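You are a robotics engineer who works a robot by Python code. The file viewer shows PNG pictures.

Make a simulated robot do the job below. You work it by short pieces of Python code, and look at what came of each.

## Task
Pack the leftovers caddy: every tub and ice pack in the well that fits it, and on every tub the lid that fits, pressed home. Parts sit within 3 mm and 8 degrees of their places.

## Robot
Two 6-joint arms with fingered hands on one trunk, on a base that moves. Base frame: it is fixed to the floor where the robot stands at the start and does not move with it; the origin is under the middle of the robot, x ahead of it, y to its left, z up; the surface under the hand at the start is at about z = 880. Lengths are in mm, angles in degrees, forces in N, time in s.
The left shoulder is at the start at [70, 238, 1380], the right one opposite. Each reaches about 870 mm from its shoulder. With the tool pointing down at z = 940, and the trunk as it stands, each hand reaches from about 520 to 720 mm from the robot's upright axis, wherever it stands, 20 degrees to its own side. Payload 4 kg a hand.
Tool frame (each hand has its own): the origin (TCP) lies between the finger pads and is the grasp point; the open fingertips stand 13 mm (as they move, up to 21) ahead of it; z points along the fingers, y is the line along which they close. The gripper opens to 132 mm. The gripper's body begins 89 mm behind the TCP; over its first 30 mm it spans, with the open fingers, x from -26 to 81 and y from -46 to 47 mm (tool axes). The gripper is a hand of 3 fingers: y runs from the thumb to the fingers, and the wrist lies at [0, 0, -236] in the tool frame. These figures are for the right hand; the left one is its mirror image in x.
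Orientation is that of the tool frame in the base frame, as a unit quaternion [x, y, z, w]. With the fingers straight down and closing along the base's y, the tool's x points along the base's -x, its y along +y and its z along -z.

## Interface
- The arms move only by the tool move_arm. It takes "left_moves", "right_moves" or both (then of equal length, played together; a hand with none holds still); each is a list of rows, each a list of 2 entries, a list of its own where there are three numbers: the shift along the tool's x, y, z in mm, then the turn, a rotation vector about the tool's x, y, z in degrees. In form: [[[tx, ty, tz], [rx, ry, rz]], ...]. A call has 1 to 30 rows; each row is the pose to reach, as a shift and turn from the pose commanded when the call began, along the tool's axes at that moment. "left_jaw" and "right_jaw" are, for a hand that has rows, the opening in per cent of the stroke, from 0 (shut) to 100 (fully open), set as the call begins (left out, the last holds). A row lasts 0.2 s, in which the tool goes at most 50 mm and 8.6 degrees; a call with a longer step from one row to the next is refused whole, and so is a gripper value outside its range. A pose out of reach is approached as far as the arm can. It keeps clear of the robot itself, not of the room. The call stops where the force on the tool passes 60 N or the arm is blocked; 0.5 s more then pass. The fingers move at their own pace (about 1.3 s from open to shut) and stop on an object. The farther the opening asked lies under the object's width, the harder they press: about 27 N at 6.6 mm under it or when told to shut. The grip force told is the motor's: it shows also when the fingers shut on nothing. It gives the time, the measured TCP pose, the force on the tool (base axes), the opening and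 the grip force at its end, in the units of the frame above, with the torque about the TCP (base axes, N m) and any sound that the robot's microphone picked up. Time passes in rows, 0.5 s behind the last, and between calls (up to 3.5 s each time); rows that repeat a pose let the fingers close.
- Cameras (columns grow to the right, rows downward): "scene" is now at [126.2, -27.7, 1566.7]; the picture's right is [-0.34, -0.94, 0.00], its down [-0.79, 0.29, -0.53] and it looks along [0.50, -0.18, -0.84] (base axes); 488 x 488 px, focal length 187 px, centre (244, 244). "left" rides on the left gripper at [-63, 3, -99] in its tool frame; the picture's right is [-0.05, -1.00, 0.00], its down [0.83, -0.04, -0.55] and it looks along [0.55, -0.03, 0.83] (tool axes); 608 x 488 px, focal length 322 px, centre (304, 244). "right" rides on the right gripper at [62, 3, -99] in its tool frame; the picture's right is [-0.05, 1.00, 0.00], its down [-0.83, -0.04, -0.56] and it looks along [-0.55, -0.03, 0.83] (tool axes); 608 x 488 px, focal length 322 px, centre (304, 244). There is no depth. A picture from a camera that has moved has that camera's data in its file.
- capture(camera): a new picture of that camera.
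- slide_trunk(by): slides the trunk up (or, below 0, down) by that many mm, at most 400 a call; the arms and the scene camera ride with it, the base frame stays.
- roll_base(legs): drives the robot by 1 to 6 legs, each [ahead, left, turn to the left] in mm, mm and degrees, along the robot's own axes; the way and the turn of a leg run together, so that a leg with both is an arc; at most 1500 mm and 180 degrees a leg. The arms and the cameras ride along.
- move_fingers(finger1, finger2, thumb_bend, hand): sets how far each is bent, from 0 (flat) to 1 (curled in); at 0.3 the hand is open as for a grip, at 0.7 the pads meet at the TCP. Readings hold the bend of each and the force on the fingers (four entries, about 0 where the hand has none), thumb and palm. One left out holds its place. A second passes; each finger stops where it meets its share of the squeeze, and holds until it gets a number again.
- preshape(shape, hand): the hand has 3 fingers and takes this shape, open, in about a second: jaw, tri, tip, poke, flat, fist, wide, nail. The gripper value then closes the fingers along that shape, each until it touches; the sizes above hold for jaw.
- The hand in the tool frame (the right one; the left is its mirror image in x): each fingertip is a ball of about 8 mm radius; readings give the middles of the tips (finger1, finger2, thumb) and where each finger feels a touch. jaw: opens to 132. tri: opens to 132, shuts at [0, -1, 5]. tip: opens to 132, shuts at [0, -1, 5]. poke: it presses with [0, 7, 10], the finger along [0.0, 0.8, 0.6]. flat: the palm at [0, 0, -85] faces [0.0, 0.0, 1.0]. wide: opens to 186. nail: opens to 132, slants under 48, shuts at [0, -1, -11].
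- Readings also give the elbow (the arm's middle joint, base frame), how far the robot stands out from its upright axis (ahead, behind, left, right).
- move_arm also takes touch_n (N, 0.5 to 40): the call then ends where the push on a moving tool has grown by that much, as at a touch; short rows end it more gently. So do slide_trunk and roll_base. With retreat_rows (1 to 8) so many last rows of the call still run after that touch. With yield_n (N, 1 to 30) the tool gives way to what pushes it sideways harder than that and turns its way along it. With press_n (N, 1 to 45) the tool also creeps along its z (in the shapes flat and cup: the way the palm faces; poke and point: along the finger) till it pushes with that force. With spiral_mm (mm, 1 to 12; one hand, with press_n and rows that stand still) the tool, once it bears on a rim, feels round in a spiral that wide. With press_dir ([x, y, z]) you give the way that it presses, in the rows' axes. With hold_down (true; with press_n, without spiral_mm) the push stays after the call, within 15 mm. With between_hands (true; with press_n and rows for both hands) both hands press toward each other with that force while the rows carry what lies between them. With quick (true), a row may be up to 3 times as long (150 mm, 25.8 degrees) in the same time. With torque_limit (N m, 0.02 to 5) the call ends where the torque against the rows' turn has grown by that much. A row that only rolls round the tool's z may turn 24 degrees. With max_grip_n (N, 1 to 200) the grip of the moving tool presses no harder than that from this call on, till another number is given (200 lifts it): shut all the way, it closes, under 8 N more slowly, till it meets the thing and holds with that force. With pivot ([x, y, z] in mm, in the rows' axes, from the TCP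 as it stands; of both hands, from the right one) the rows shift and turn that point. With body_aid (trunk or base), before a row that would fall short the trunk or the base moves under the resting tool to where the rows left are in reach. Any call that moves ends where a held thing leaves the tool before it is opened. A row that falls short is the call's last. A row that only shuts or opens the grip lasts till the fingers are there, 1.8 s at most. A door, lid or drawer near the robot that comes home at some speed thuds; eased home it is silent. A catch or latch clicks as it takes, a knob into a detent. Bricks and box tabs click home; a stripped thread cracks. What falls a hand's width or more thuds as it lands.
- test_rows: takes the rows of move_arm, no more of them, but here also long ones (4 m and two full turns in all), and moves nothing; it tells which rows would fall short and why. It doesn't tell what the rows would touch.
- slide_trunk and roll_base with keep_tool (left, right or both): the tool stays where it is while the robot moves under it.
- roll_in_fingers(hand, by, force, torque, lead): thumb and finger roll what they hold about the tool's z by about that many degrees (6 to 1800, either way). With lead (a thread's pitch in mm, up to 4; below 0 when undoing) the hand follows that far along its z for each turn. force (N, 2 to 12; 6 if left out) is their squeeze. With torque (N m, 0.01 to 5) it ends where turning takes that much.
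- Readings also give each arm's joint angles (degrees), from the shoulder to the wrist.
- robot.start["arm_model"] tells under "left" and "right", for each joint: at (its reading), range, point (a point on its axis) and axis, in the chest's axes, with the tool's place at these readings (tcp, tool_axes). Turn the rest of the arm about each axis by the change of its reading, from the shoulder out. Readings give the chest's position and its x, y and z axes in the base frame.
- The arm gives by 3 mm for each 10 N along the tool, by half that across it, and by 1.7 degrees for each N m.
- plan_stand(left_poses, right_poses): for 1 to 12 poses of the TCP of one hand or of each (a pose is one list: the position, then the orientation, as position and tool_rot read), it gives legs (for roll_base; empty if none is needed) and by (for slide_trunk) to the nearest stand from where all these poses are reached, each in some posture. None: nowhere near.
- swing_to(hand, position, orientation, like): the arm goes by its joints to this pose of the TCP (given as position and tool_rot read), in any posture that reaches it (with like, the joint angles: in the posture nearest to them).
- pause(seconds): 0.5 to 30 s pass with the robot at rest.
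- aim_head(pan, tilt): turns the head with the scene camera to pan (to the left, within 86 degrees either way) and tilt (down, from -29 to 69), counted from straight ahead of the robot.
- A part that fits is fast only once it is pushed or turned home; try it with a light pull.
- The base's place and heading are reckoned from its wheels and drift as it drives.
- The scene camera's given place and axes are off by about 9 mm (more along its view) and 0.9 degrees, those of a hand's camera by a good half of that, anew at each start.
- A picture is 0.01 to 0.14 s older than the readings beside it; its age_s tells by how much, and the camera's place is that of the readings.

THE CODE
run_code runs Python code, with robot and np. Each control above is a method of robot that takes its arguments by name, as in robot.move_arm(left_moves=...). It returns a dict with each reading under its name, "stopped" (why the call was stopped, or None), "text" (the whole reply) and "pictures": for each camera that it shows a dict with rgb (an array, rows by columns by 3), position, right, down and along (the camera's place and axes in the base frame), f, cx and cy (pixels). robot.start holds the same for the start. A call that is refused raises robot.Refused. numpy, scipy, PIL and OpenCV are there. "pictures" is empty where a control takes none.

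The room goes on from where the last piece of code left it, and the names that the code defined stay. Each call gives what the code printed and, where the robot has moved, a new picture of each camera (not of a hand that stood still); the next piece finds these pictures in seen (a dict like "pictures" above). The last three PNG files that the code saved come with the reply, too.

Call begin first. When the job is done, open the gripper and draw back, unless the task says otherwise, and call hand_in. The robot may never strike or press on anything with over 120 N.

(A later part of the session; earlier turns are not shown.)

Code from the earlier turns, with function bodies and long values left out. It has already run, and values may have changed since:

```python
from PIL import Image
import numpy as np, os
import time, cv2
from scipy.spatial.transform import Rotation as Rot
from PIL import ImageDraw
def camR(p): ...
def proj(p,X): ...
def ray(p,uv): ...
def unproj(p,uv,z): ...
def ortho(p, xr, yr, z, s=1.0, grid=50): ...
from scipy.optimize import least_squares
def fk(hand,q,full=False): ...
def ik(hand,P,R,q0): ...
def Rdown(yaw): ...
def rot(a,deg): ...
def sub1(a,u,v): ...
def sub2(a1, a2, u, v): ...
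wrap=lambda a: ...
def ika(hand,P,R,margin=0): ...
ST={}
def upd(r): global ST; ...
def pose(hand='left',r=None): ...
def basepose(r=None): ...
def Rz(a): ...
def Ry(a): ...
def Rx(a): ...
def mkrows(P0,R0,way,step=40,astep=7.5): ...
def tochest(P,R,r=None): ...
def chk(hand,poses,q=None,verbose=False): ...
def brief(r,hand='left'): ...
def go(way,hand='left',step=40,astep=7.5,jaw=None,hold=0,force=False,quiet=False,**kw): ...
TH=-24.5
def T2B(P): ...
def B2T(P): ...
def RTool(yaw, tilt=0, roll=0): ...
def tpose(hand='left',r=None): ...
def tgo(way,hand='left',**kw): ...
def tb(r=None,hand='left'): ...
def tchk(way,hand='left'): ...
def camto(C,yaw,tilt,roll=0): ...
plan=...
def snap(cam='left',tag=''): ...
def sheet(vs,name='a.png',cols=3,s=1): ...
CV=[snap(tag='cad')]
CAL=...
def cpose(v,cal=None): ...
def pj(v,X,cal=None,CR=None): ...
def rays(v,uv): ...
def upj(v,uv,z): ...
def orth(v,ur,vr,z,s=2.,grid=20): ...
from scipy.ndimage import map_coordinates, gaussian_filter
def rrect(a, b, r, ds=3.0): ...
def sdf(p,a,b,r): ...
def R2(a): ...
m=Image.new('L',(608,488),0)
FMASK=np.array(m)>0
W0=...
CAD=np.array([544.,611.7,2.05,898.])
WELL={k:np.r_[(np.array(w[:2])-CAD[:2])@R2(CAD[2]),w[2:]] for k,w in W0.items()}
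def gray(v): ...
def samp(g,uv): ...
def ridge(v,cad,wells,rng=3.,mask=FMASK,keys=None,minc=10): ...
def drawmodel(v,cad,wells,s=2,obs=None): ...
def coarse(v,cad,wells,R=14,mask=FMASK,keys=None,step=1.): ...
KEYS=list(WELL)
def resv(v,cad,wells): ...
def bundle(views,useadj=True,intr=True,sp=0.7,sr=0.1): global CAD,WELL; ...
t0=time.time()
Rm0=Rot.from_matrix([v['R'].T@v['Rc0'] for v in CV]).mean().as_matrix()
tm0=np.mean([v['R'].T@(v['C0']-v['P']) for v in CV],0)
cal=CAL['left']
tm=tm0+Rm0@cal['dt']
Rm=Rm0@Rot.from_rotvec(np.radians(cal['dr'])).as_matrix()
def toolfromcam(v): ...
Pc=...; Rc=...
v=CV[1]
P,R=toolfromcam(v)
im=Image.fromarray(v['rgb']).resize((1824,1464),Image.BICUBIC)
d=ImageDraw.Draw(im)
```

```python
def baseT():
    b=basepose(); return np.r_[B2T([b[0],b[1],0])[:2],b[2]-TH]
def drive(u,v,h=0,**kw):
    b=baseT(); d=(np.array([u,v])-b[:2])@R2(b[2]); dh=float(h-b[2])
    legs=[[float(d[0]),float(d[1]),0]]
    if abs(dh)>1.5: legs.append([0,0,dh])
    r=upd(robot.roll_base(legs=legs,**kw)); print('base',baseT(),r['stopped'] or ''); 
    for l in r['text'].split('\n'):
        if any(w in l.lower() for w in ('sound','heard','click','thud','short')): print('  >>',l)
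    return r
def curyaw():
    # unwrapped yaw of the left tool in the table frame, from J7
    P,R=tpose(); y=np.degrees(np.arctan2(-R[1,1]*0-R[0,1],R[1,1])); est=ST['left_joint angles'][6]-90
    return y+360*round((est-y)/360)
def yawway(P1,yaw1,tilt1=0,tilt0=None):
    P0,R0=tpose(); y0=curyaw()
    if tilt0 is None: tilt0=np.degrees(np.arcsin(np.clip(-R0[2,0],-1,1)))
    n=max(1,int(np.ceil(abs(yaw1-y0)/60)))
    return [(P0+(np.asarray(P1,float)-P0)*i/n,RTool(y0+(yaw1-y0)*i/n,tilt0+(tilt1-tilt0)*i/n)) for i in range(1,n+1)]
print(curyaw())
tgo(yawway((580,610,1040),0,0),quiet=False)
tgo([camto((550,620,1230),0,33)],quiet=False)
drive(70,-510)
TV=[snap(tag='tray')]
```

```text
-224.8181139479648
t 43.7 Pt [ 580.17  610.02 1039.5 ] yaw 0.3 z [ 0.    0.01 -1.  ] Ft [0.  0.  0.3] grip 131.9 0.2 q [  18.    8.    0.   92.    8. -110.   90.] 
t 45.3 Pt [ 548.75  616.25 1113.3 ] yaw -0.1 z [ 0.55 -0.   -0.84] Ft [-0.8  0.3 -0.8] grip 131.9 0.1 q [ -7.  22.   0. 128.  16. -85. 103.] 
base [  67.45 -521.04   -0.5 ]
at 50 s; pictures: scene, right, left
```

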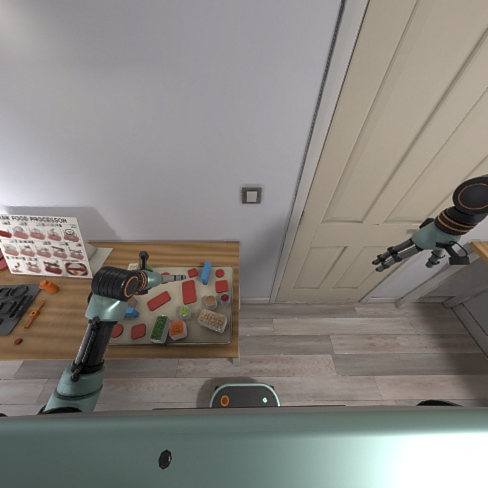

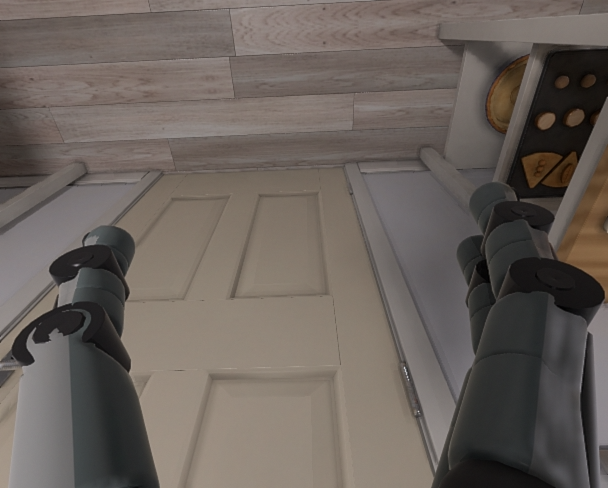

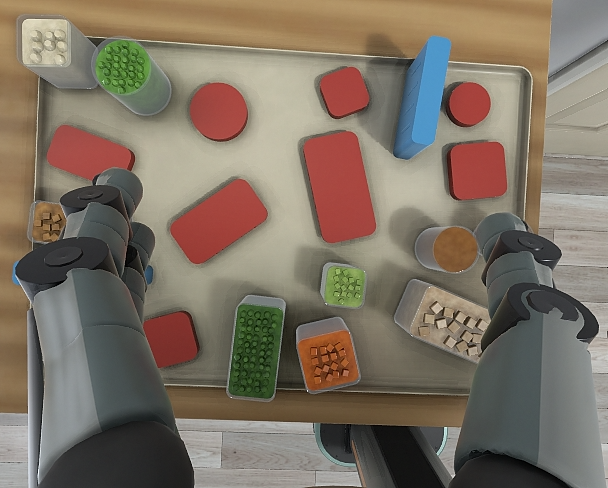

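```python
plan=[camto((620,-60,1170),0,33),camto((620,-220,1170),0,33),camto((590,-360,1170),0,33),camto((480,-330,1160),0,33),camto((470,-200,1160),0,33),camto((470,-50,1160),0,33)]
for i in range(len(plan)): print(i,plan[i][0],tchk(plan[:i+1]))
for w in plan:
    if not tchk([w])[0]: print('skip'); continue
    tgo([w],hold=2,quiet=False)
    if ST['stopped']: break
    TV.append(snap(tag='tray'))
sheet(TV[1:],'a.png')
```

```text
0 [ 621.08  -63.   1052.66] (True, array([  0.49,  43.65,   0.  ,  93.66,  41.55, -60.26,  93.83]))
1 [ 621.08 -223.   1052.66] (True, array([  2.36,  15.17,   0.  , 106.51,  12.94, -75.47,  95.16]))
2 [ 591.08 -363.   1052.66] (True, array([ -2.83, -18.22,   0.  , 111.66, -15.75, -74.95,  83.9 ]))
3 [ 481.08 -333.   1042.66] (True, array([-23.95, -17.59,   0.  , 128.92, -10.58, -70.96,  79.22]))
4 [ 471.08 -203.   1042.66] (True, array([-28.91,  35.94,   0.  , 128.78,  17.53, -63.6 , 115.14]))
5 [ 471.08  -53.   1042.66] (False, ('none', 22, array([ 391.14, -277.71, 1042.66])))
t 51.9 Pt [ 621.63  -63.32 1052.1 ] yaw -0.3 z [ 0.54 -0.   -0.84] Ft [-0.1 -0.6  0.7] grip 131.9 0.1 q [  0.  44.   0.  94.  43. -60.  94.] 
t 53.4 Pt [ 621.25 -222.61 1052.1 ] yaw 0.3 z [ 0.55  0.   -0.83] Ft [ 0.1 -0.2 -0.6] grip 131.9 0.1 q [  2.  16.   0. 107.  13. -75.  96.] 
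t 54.7 Pt [ 598.87 -332.16 1051.3 ] yaw 0.2 z [ 0.54  0.   -0.84] Ft [-0.8  0.2  0.5] grip 131.9 0.1 q [ -2. -10.   0. 112.  -9. -77.  87.] 
  >> left hand out of reach, approached as far as the arm can: row 4 (row 4: the arm would meet the robot's body; short by 33.0 mm and 0.0 degrees)
t 55.5 Pt [ 586.52 -332.07 1052.1 ] yaw 0.2 z [ 0.54  0.   -0.84] Ft [0.5 0.4 0.6] grip 131.9 0.1 q [ -4. -10.   0. 114.  -9. -77.  87.] 
  >> left hand out of reach, approached as far as the arm can: row 1 (row 1: the arm would meet the robot's body; short by 28.0 mm and 0.0 degrees)
t 57.4 Pt [ 470.82 -202.15 1044.4 ] yaw -0.4 z [ 0.54 -0.   -0.84] Ft [ 0.2 -0.5 -0.2] grip 131.9 0.1 q [-30.  38.   0. 129.  18. -62. 117.] 
skip
at 57 s; pictures: scene, left, a.png
```

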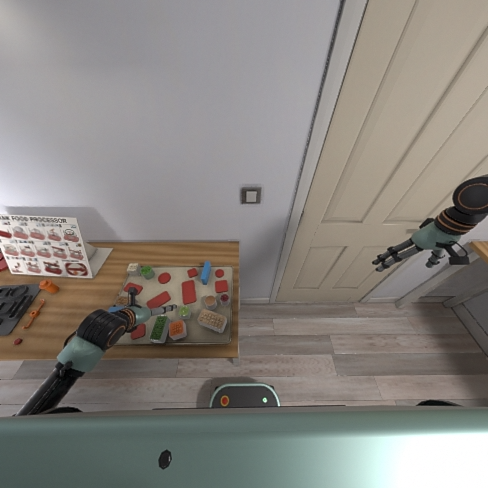

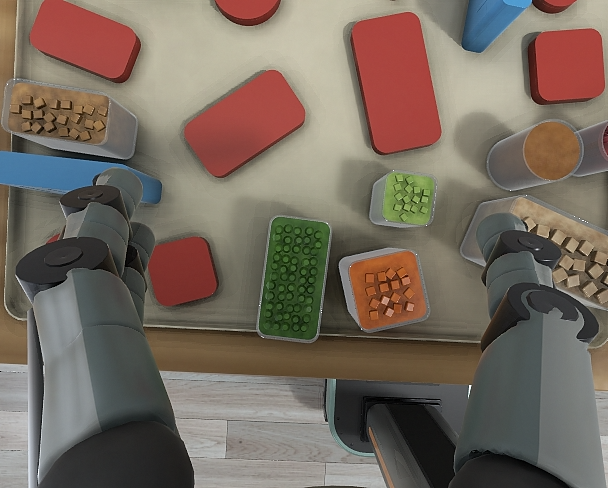

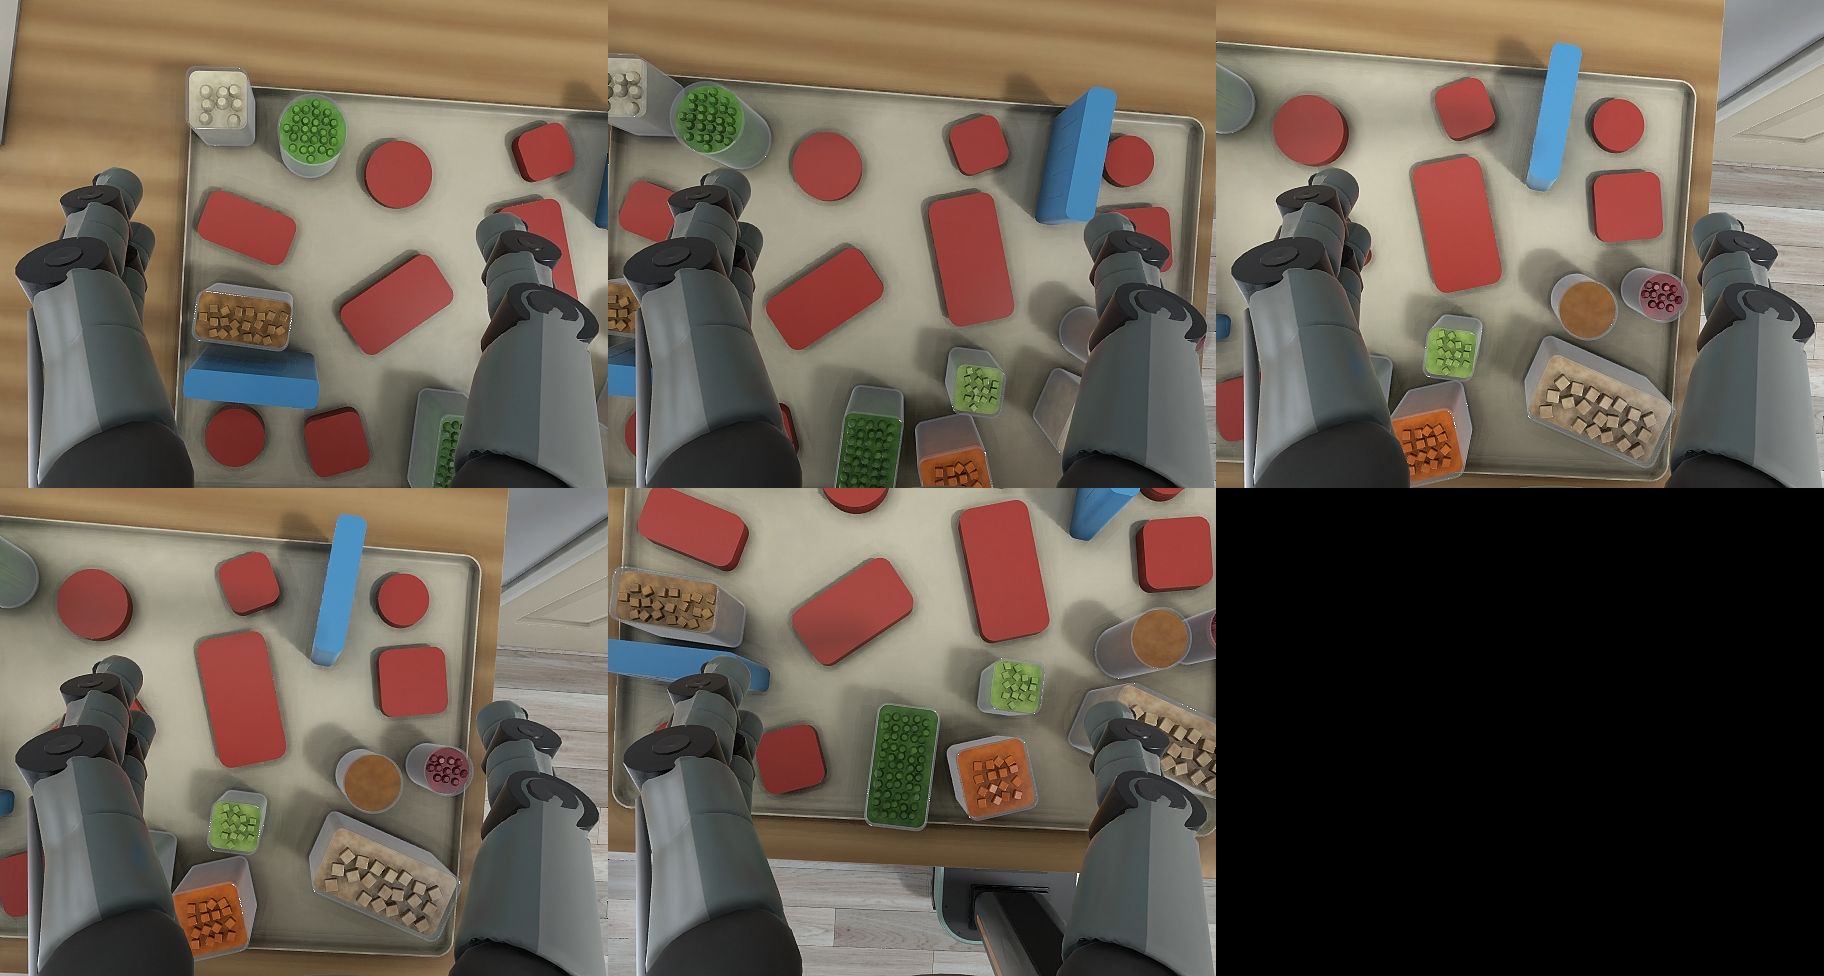

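```python
def zoom(v,box,s=4): 
    im=Image.fromarray(v['rgb']).crop(box); return im.resize((im.width*s,im.height*s),Image.LANCZOS)
zoom(TV[5],(330,0,608,340),4).save('a.png')
zoom(TV[0],(0,0,300,250),5).save('b.png')
orth(TV[0],(340,780),(-500,90),890,2.5,20).save('c.png')
```

```text
at 57 s; pictures: a.png, b.png, c.png
```

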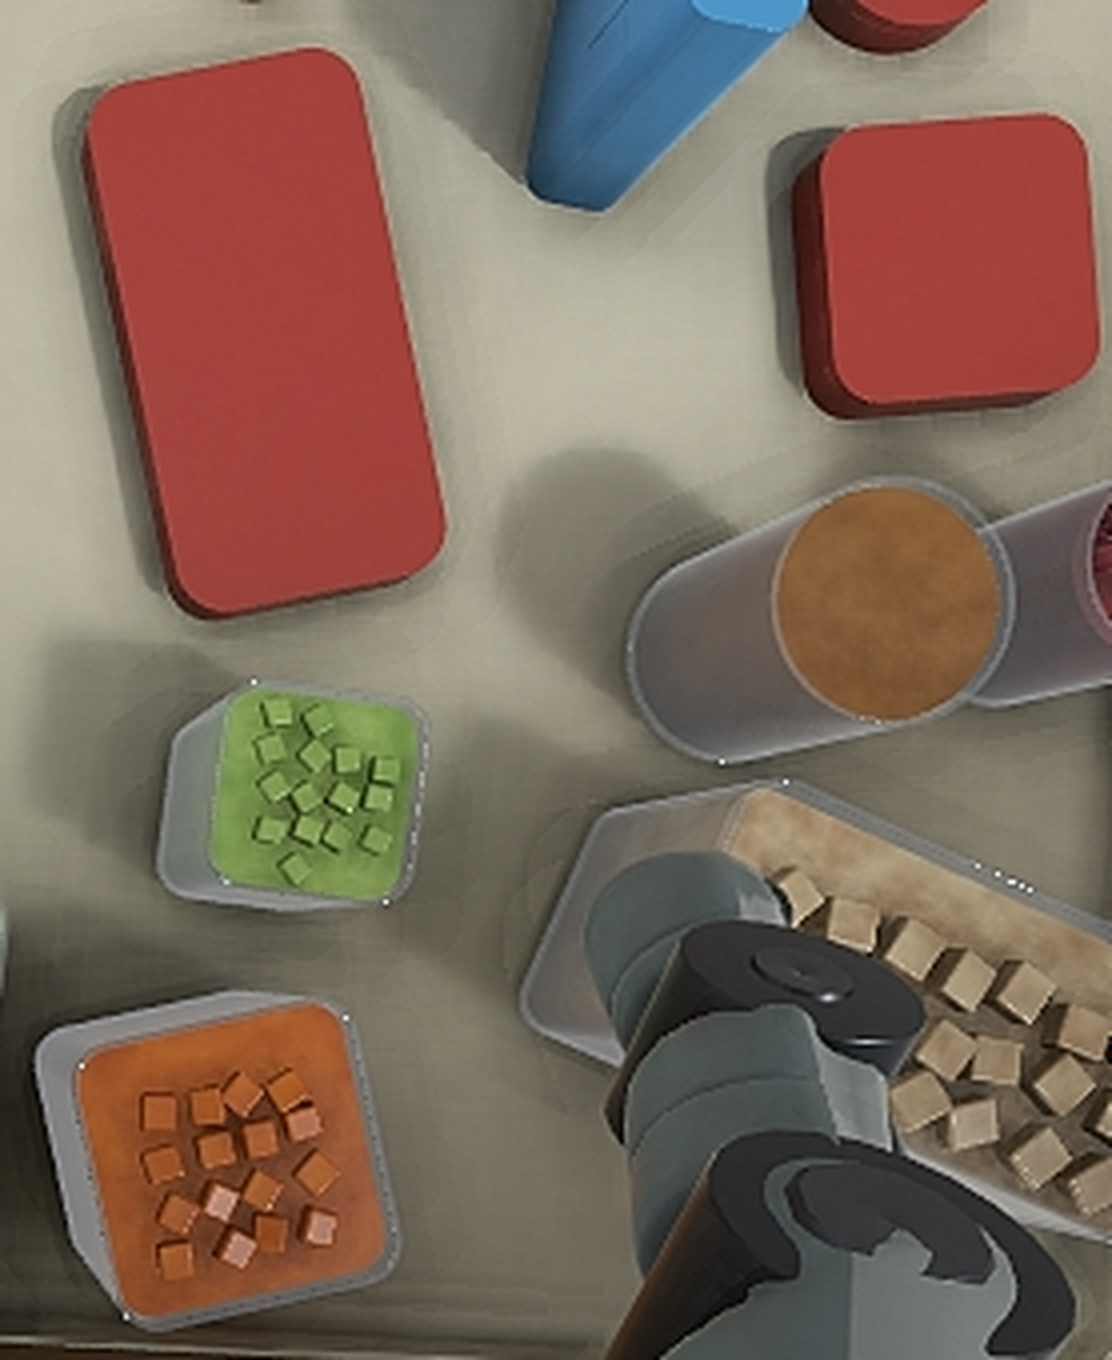

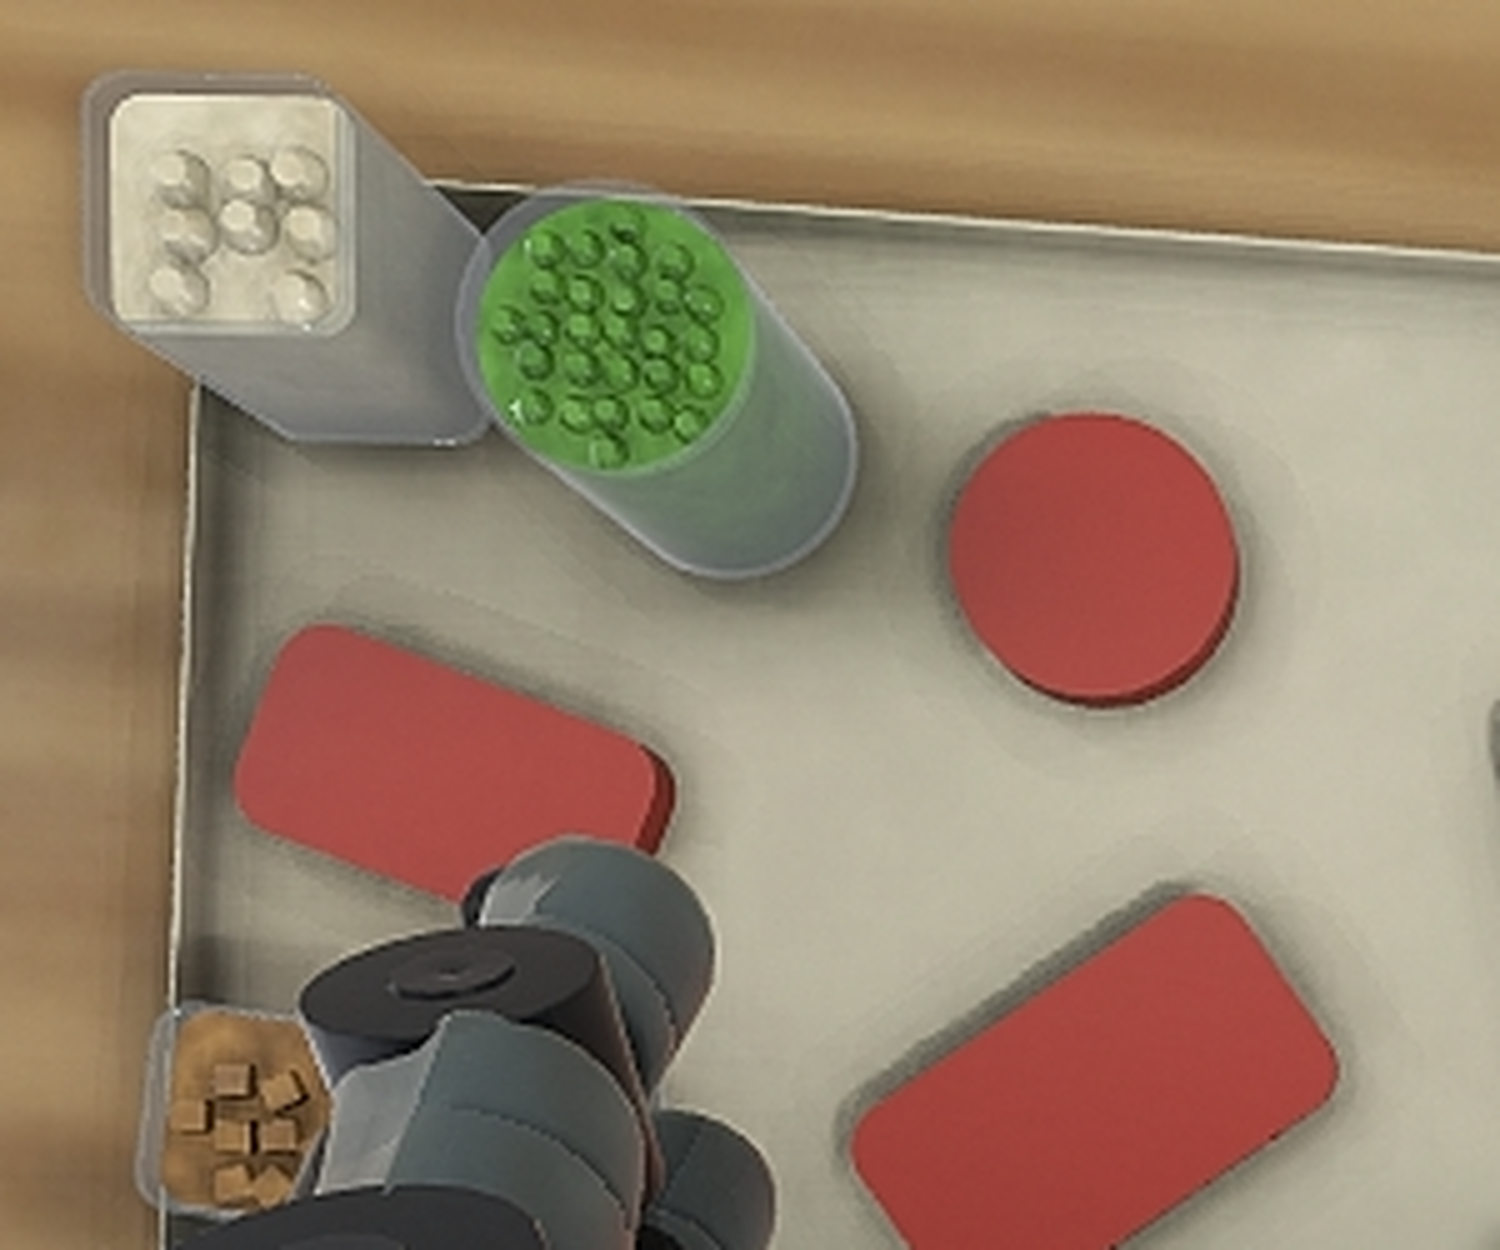

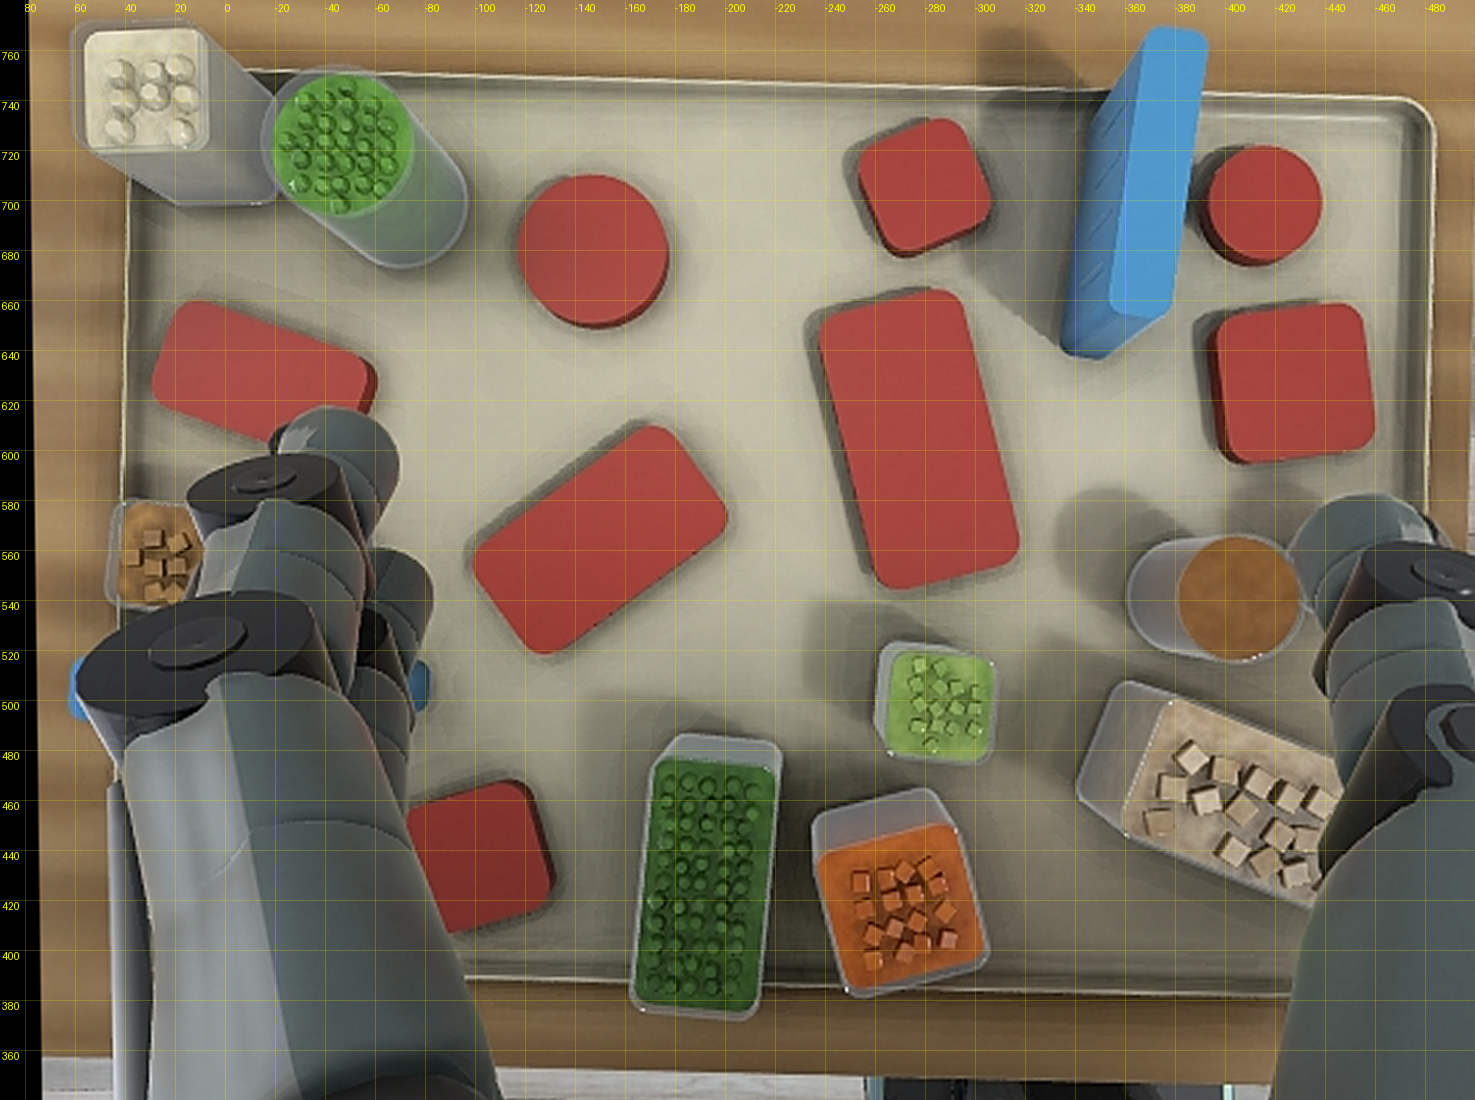

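```python
# object: [u,v,yaw,a,b,r,z0,z1]
OBJ={'lRS':[629,-15,-20.5,46,82,10,883,892],'lCL':[681,-147,0,60,60,99,883,892],'lSS':[706,-280,19.5,46,46,10,883,892],'lCS':[699,-416,0,46,46,99,883,892],
'lSL':[627,-428,6,60,60,10,883,892],'lRL':[605,-278,102,60,114,10,883,892],'lRM':[564,-150,35,53,98,10,883,892],'lSM':[438,-101,15,53,53,10,883,892],'lCM':[443,-5,0,53,53,99,883,892],
'tSM':[722,-2,0,45,45,7,883,940],'tCL':[699,-71,0,52,52,99,883,940],'tRS':[557,-15,-3,38,74,7,883,940],'tSS':[503,-280,-5,38,38,7,883,930],'tRM':[441,-198,85,45,90,7,883,935],'tSL':[435,-265,15,52,52,7,883,935],
'tCM':[542,-383,0,45,45,99,883,935],'tCS':[548,-440,0,38,38,99,883,935],'tRL':[460,-402,-25,52,106,7,883,935],'i1':[687,-352,81,20,98,5,883,948],'i2':[507,-30,-2,20,98,5,883,948]}
OBJ={k:np.array(o,float) for k,o in OBJ.items()}
def outline(o,z,ds=2.5,grow=0):
    p,n=rrect(o[3]+2*grow,o[4]+2*grow,o[5]+grow,ds); p=p@R2(o[2]).T+o[:2]; n=n@R2(o[2]).T
    return np.c_[p,np.full(len(p),z)],np.c_[n,np.zeros(len(p))]
def hull(v,o,grow=0):
    X=np.vstack([outline(o,o[6],3,grow)[0],outline(o,o[7]+grow,3,grow)[0]]); C,R=cpose(v)
    if ((X-C)@R[:,2]).min()<5: return None
    return cv2.convexHull(np.clip(pj(v,X),-5000,5000).astype(np.float32))[:,0]
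def drawobjs(v,objs,s=2,box=None,obs=None,col=(255,255,0)):
    box=box or (0,0,608,488)
    im=zoom(v,box,s); d=ImageDraw.Draw(im); C,R=cpose(v)
    for k,o in objs.items():
        for z,c in((o[7],col),(o[6],(0,255,255))):
            X,n=outline(o,z,1.5)
            if ((X-C)@R[:,2]).min()<5: continue
            uv=(pj(v,X)+.5-np.array(box[:2]))*s; vis=np.ones(len(X),bool) if z==o[7] else ((C-X)*n).sum(1)>0
            for i in range(len(X)):
                if vis[i] and vis[i-1]: d.line([tuple(uv[i-1]),tuple(uv[i])],fill=c)
    for e in obs or []:
        x,y=(e[0]+.5-np.array(box[:2]))*s; d.ellipse([x-1,y-1,x+1,y+1],fill=(0,255,0) if e[1]==1 else (255,0,255))
    return im
def occ(v,k,objs,mask):
    m=np.zeros((488,608),np.uint8) if mask is None else mask.astype(np.uint8); C,_=cpose(v); o=objs[k]
    for j,b in objs.items():
        if j==k or j[0]=='l' and k[0]!='l': continue
        if j[0]!='l' and k[0]!='l' and np.linalg.norm(b[:2]-C[:2])>np.linalg.norm(o[:2]-C[:2]): continue
        h=hull(v,b,2)
        if h is not None: cv2.fillConvexPoly(m,np.round(h).astype(np.int32),1)
    return m>0
def feat(v,kind):
    if 'f_'+kind not in v:
        I=gaussian_filter(v['rgb'].astype(float),(.5,.5,0))
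        v['f_'+kind]={'red':lambda:I[...,0]-(I[...,1]+I[...,2])/2,'blue':lambda:I[...,2]-I[...,0],'grey':lambda:I.mean(-1),'R':lambda:I[...,0],'B':lambda:I[...,2],'sat':lambda:I.max(-1)-I.min(-1),'chroma':lambda:np.maximum(I[...,0],I[...,1])-I[...,2]}[kind]()
    return v['f_'+kind]
def edges(v,X,n,g,rng,mask,minc,sign=-1):
    # strongest step of g (falling outward for sign -1) along the picture normal; rng in px
    uv=pj(v,X); t=np.c_[-n[:,1],n[:,0],n[:,2]*0] if abs(n[:,2]).max()<1e-6 else None
    un=pj(v,X+n*.5)-uv
    if t is not None:
        ut=pj(v,X+t*.5)-uv; ut/=np.linalg.norm(ut,axis=1,keepdims=True); un=un-ut*(un*ut).sum(1,keepdims=True)
    un/=np.linalg.norm(un,axis=1,keepdims=True)
    s=np.arange(-rng-1,rng+1.01,.25); U=uv[:,None]+un[:,None]*s[None,:,None]
    ok=(U[...,0]>1).all(1)&(U[...,0]<606).all(1)&(U[...,1]>1).all(1)&(U[...,1]<486).all(1)
    ui=np.clip(np.round(U).astype(int),0,[607,487])
    if mask is not None: ok&=~mask[ui[...,1],ui[...,0]].any(1)
    G=gaussian_filter(np.gradient(samp(g,U),axis=1)/.25,(0,1.5)); G=np.abs(G) if sign==0 else G*sign
    j=G[:,4:-4].argmax(1)+4; ii=np.arange(len(j)); ok&=(G[ii,j]>minc)&(j>4)&(j<len(s)-5)
    den=G[ii,j-1]-2*G[ii,j]+G[ii,j+1]; sub=np.clip(.5*(G[ii,j-1]-G[ii,j+1])/np.where(den<0,den,-1),-.5,.5)
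    return (uv+un*(s[j]+.25*sub)[:,None])[ok]
def sil_obs(v,k,objs,rng,mask=FMASK,kind=None,minc=6,sign=-1):
    o=objs[k]; C,R=cpose(v); kind=kind or {'l':'red','i':'blue'}[k[0]]
    X,n=outline(o,o[7])
    if ((X-C)@R[:,2]).min()<5: return []
    m=occ(v,k,objs,mask); fc=((C-X)*n).sum(1)/(C[2]-o[7])
    out=[(e,1) for e in edges(v,X[fc<0],n[fc<0],feat(v,kind),rng,m,minc,sign)] if (fc<0).any() else []
    X2=X.copy();X2[:,2]=o[6]
    if (fc>0).any(): out+=[(e,0) for e in edges(v,X2[fc>0],n[fc>0],feat(v,kind),rng,m,minc*.7,sign)]
    return out
def ores(v,o,obs):
    if not obs: return np.zeros(0)
    uv=np.array([e[0] for e in obs]); z=np.array([o[6],o[7]])[[e[1] for e in obs]]
    X=upj(v,uv,z); return sdf((X[:,:2]-o[:2])@R2(o[2]),*o[3:6])
def rob(r,c=.3): return np.sign(r)*c*np.sqrt(np.log1p(r*r/c/c))
def fitobj(o,vobs,free,c=.5):
    o=o.copy(); rd=o[5]>50; free=[i for i in free if not(rd and i in(2,4,5))]
    def un(x):
        p=o.copy(); p[free]=x
        if rd: p[4]=p[3]
        return p
    f=lambda x:np.r_[rob(np.concatenate([ores(v,un(x),ob) for v,ob in vobs]),c),(x-o[free])*.02]
    s=least_squares(f,o[free]); p=un(s.x); r=np.concatenate([ores(v,p,ob) for v,ob in vobs])
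    return p,len(r),np.median(np.abs(r)) if len(r) else 9
for k in [k for k in OBJ if k[0] in 'li']:
    for rng,c in((7,2),(3,.7),(2,.4)):
        OBJ[k],n,md=fitobj(OBJ[k],[(v,sil_obs(v,k,OBJ,rng)) for v in TV],range(8),c)
    print(k,OBJ[k],n,round(md,2))
sheet([drawobjs(TV[i],OBJ,2) for i in(1,3)],'a.png',1)
```

```text
lRS [627.73 -14.8  -19.15  45.11  80.93  11.42 884.87 893.77] 248 0.16
lCL [ 680.34 -147.03    0.     58.55   58.55   99.    884.63  893.14] 366 0.31
lSS [ 706.   -279.7    22.39   45.57   45.43   11.03  892.03  891.99] 320 0.29
lCS [ 698.75 -415.56    0.     45.02   45.02   99.    890.61  892.68] 207 0.37
lSL [ 626.4  -425.93    7.13   58.81   58.73   10.99  894.75  895.03] 365 0.26
lRL [ 604.21 -277.55  103.89   59.55  113.55   11.25  893.6   892.46] 694 0.23
lRM [ 564.1  -150.17   36.05   52.29   97.3    10.96  890.36  892.59] 448 0.18
lSM [ 437.95 -100.67   16.21   51.93   52.58   10.6   893.4   893.96] 196 0.17
lCM [441.09  -9.37   0.    52.37  52.37  99.   891.52 892.19] 56 0.05
i1 [ 688.6  -353.36   81.87   21.32   99.36    6.05  882.44  940.29] 421 0.31
i2 [508.57 -28.81  -4.07  21.14  99.44   6.2  884.56 942.1 ] 130 0.14
at 57 s; pictures: a.png
```

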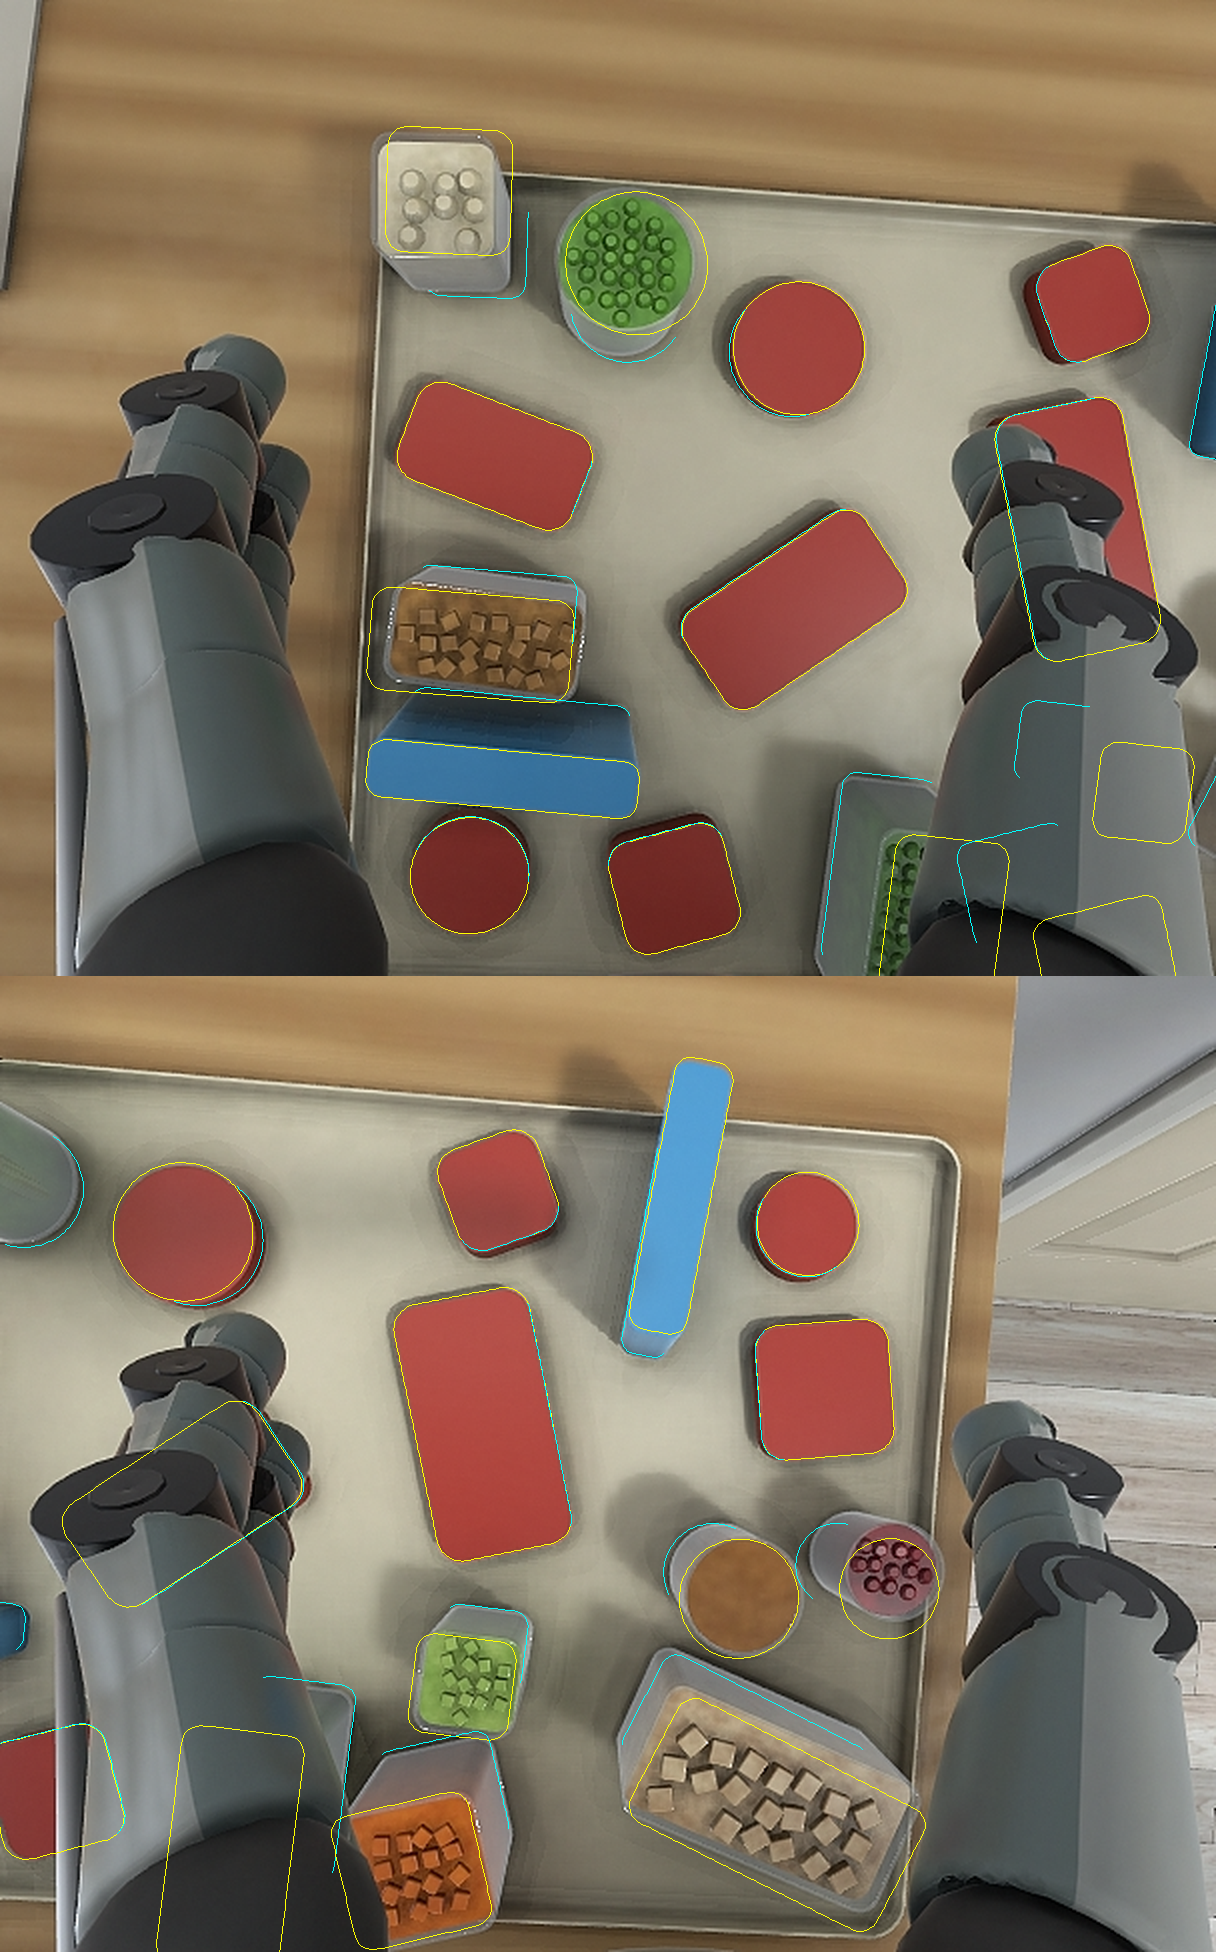

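```python
def feat(v,kind):
    if 'f_'+kind not in v:
        I=gaussian_filter(v['rgb'].astype(float),(.5,.5,0)); S=I.sum(-1)+20
        v['f_'+kind]={'red':lambda:I[...,0]-(I[...,1]+I[...,2])/2,'nred':lambda:300*I[...,0]/S,'blue':lambda:I[...,2]-I[...,0],'nblue':lambda:300*I[...,2]/S,'grey':lambda:I.mean(-1),'R':lambda:I[...,0],'G':lambda:-I[...,1],'B':lambda:I[...,2],'sat':lambda:I.max(-1)-I.min(-1),'chroma':lambda:np.maximum(I[...,0],I[...,1])-I[...,2]}[kind]()
    return v['f_'+kind]
def lid_obs(v,k,objs,rng,mask=FMASK,bottom=True):
    o=objs[k]; C,R=cpose(v); X,n=outline(o,o[7])
    if ((X-C)@R[:,2]).min()<5: return []
    m=occ(v,k,objs,mask); fc=((C-X)*n).sum(1)/(C[2]-o[7]); out=[]
    s=fc<0.0
    if s.any(): out+=[(e,1) for e in edges(v,X[s],n[s],feat(v,'G'),rng,m,5)]
    s=fc>0.25
    if s.any():
        out+=[(e,1) for e in edges(v,X[s],n[s],feat(v,'R'),min(rng,2.5),m,5)]
        X2=X.copy();X2[:,2]=o[6]
        if bottom: out+=[(e,0) for e in edges(v,X2[s],n[s],feat(v,'G'),min(rng,2.5),m,4)]
    return out
LK_=[k for k in OBJ if k[0]=='l']
for k in LK_: OBJ[k][6:8]=883,893
def fitadj(v,obs,sp=.7,sr=.08,c=.3):
    def f(x):
        v['adj']=x
        return np.r_[rob(np.concatenate([ores(v,OBJ[k],ob) for k,ob in obs.items()]),c)/.6,x/np.array([sp]*3+[sr]*3)]
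    s=least_squares(f,v.get('adj',np.zeros(6))+1e-4); v['adj']=s.x
for it in range(3):
    ob={k:[(v,lid_obs(v,k,OBJ,2.5)) for v in TV] for k in LK_}
    for i,v in enumerate(TV): fitadj(v,{k:ob[k][i][1] for k in LK_})
    for k in LK_:
        OBJ[k],n,md=fitobj(OBJ[k],ob[k],range(8) if it==2 else range(6),.4)
        if it==2: print(k,OBJ[k],n,round(md,2))
for v in TV: print(v['adj'])
sheet([np.repeat(np.clip((feat(TV[i],'nblue')-70)*6,0,255).astype(np.uint8)[...,None],3,2) for i in (0,1,2,3,4,5)],'a.png')
```

```text
lRS [627.94 -14.58 -19.31  45.58  81.55  11.3  883.63 892.54] 245 0.16
lCL [ 680.22 -147.08    0.     59.24   59.24   99.    883.86  892.75] 404 0.11
lSS [ 706.4  -279.22   22.29   47.2    45.31   12.41  884.13  893.08] 321 0.32
lCS [ 698.53 -415.26    0.     45.09   45.09   99.    883.93  892.9 ] 235 0.1
lSL [ 627.06 -427.65    6.95   59.36   59.23   10.91  883.77  892.62] 382 0.13
lRL [ 604.23 -277.55  103.88   59.33  113.48   10.93  884.33  892.83] 454 0.13
lRM [ 564.23 -150.11   36.04   52.64   97.28   11.17  884.55  892.92] 395 0.11
lSM [ 437.04 -100.73   15.94   52.76   52.73   11.25  884.17  892.84] 208 0.18
lCM [440.96  -9.52   0.    52.66  52.66  99.   883.3  892.1 ] 58 0.08
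[-0.09 -0.15  1.08 -0.02 -0.03  0.01]
[ 0.2  -0.07  0.2  -0.03  0.03  0.01]
[-0.18  0.3  -0.5  -0.02  0.01 -0.07]
[ 0.27 -0.39  1.23  0.04 -0.02 -0.07]
[-0.02  0.05 -0.61  0.01 -0.02  0.04]
[-0.59 -0.07 -0.29 -0.02  0.03 -0.01]
at 57 s; pictures: a.png
```

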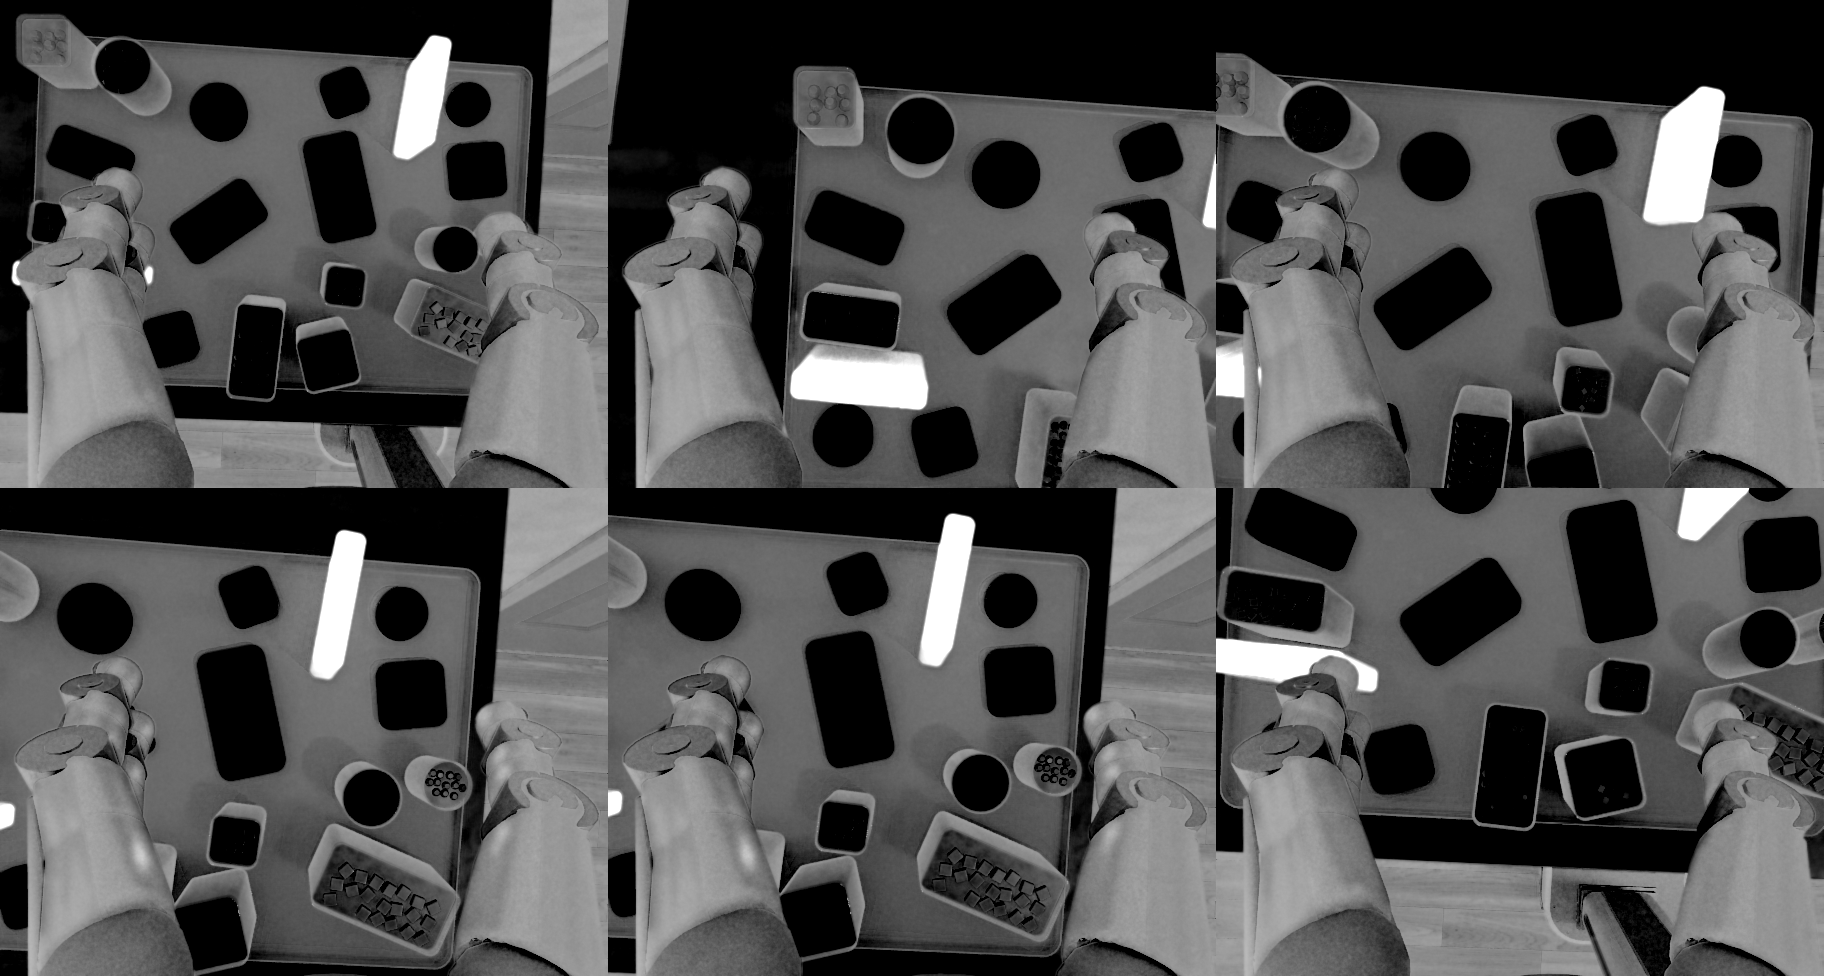

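```python
OBJ['lSS'][3:6]=45.3,45.3,11
OBJ['tSM'][:2]=[722,4]; OBJ['tCL'][:2]=[700,-67]; OBJ['tRS'][:2]=[558,-19]; OBJ['tCS'][:2]=[555,-444]; OBJ['tRL'][:2]=[465,-399]; OBJ['tSL'][:2]=[433,-268]
for k in [k for k in OBJ if k[0]=='t']:
    for rng,c,fr in((9,3,[0,1,2,7]),(5,1.5,[0,1,2,7]),(3,.7,[0,1,2,3,4,7]),(2,.4,range(8)),(2,.4,range(8))):
        OBJ[k],n,md=fitobj(OBJ[k],[(v,sil_obs(v,k,OBJ,rng,kind='nblue',minc=1.2)) for v in TV],fr,c)
    print(k,OBJ[k],n,round(md,2))
for k in ('i1','i2'):
    for rng,c in((2,.4),(2,.4)):
        OBJ[k],n,md=fitobj(OBJ[k],[(v,sil_obs(v,k,OBJ,rng,kind='nblue')) for v in TV],range(8),c)
    print(k,OBJ[k],n,round(md,2))
drawobjs(TV[1],OBJ,3,(160,40,500,488)).save('a.png');drawobjs(TV[4],OBJ,3,(160,10,500,488)).save('b.png');drawobjs(TV[5],OBJ,2).save('c.png')
```

```text
tSM [724.98   6.3    1.64  47.1   47.63   8.51 882.95 928.8 ] 133 0.11
tCL [702.56 -67.49   0.    54.33  54.33  99.   883.57 932.98] 243 0.12
tRS [554.41 -18.01  -6.35  40.58  76.71   8.33 884.05 924.75] 157 0.12
tSS [ 502.14 -281.26   -5.39   40.65   40.56    8.47  884.47  924.91] 285 0.12
tRM [ 438.39 -196.04   84.72   47.51   92.51    8.55  884.16  928.94] 352 0.13
tSL [ 432.44 -265.88   14.22   54.72   54.68    8.59  884.14  933.17] 272 0.13
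tCM [ 541.59 -386.9     0.     47.56   47.56   99.    884.25  929.17] 242 0.09
tCS [ 552.98 -447.55    0.     40.31   40.31   99.    882.99  924.76] 95 0.08
tRL [ 464.38 -400.77  -21.67   54.81  109.28    8.73  884.11  932.54] 369 0.08
i1 [ 688.82 -353.42   81.86   22.16   99.67    6.63  883.68  939.39] 418 0.13
i2 [508.15 -28.66  -4.13  21.66 100.21   6.83 884.57 941.14] 129 0.25
at 57 s; pictures: a.png, b.png, c.png
```

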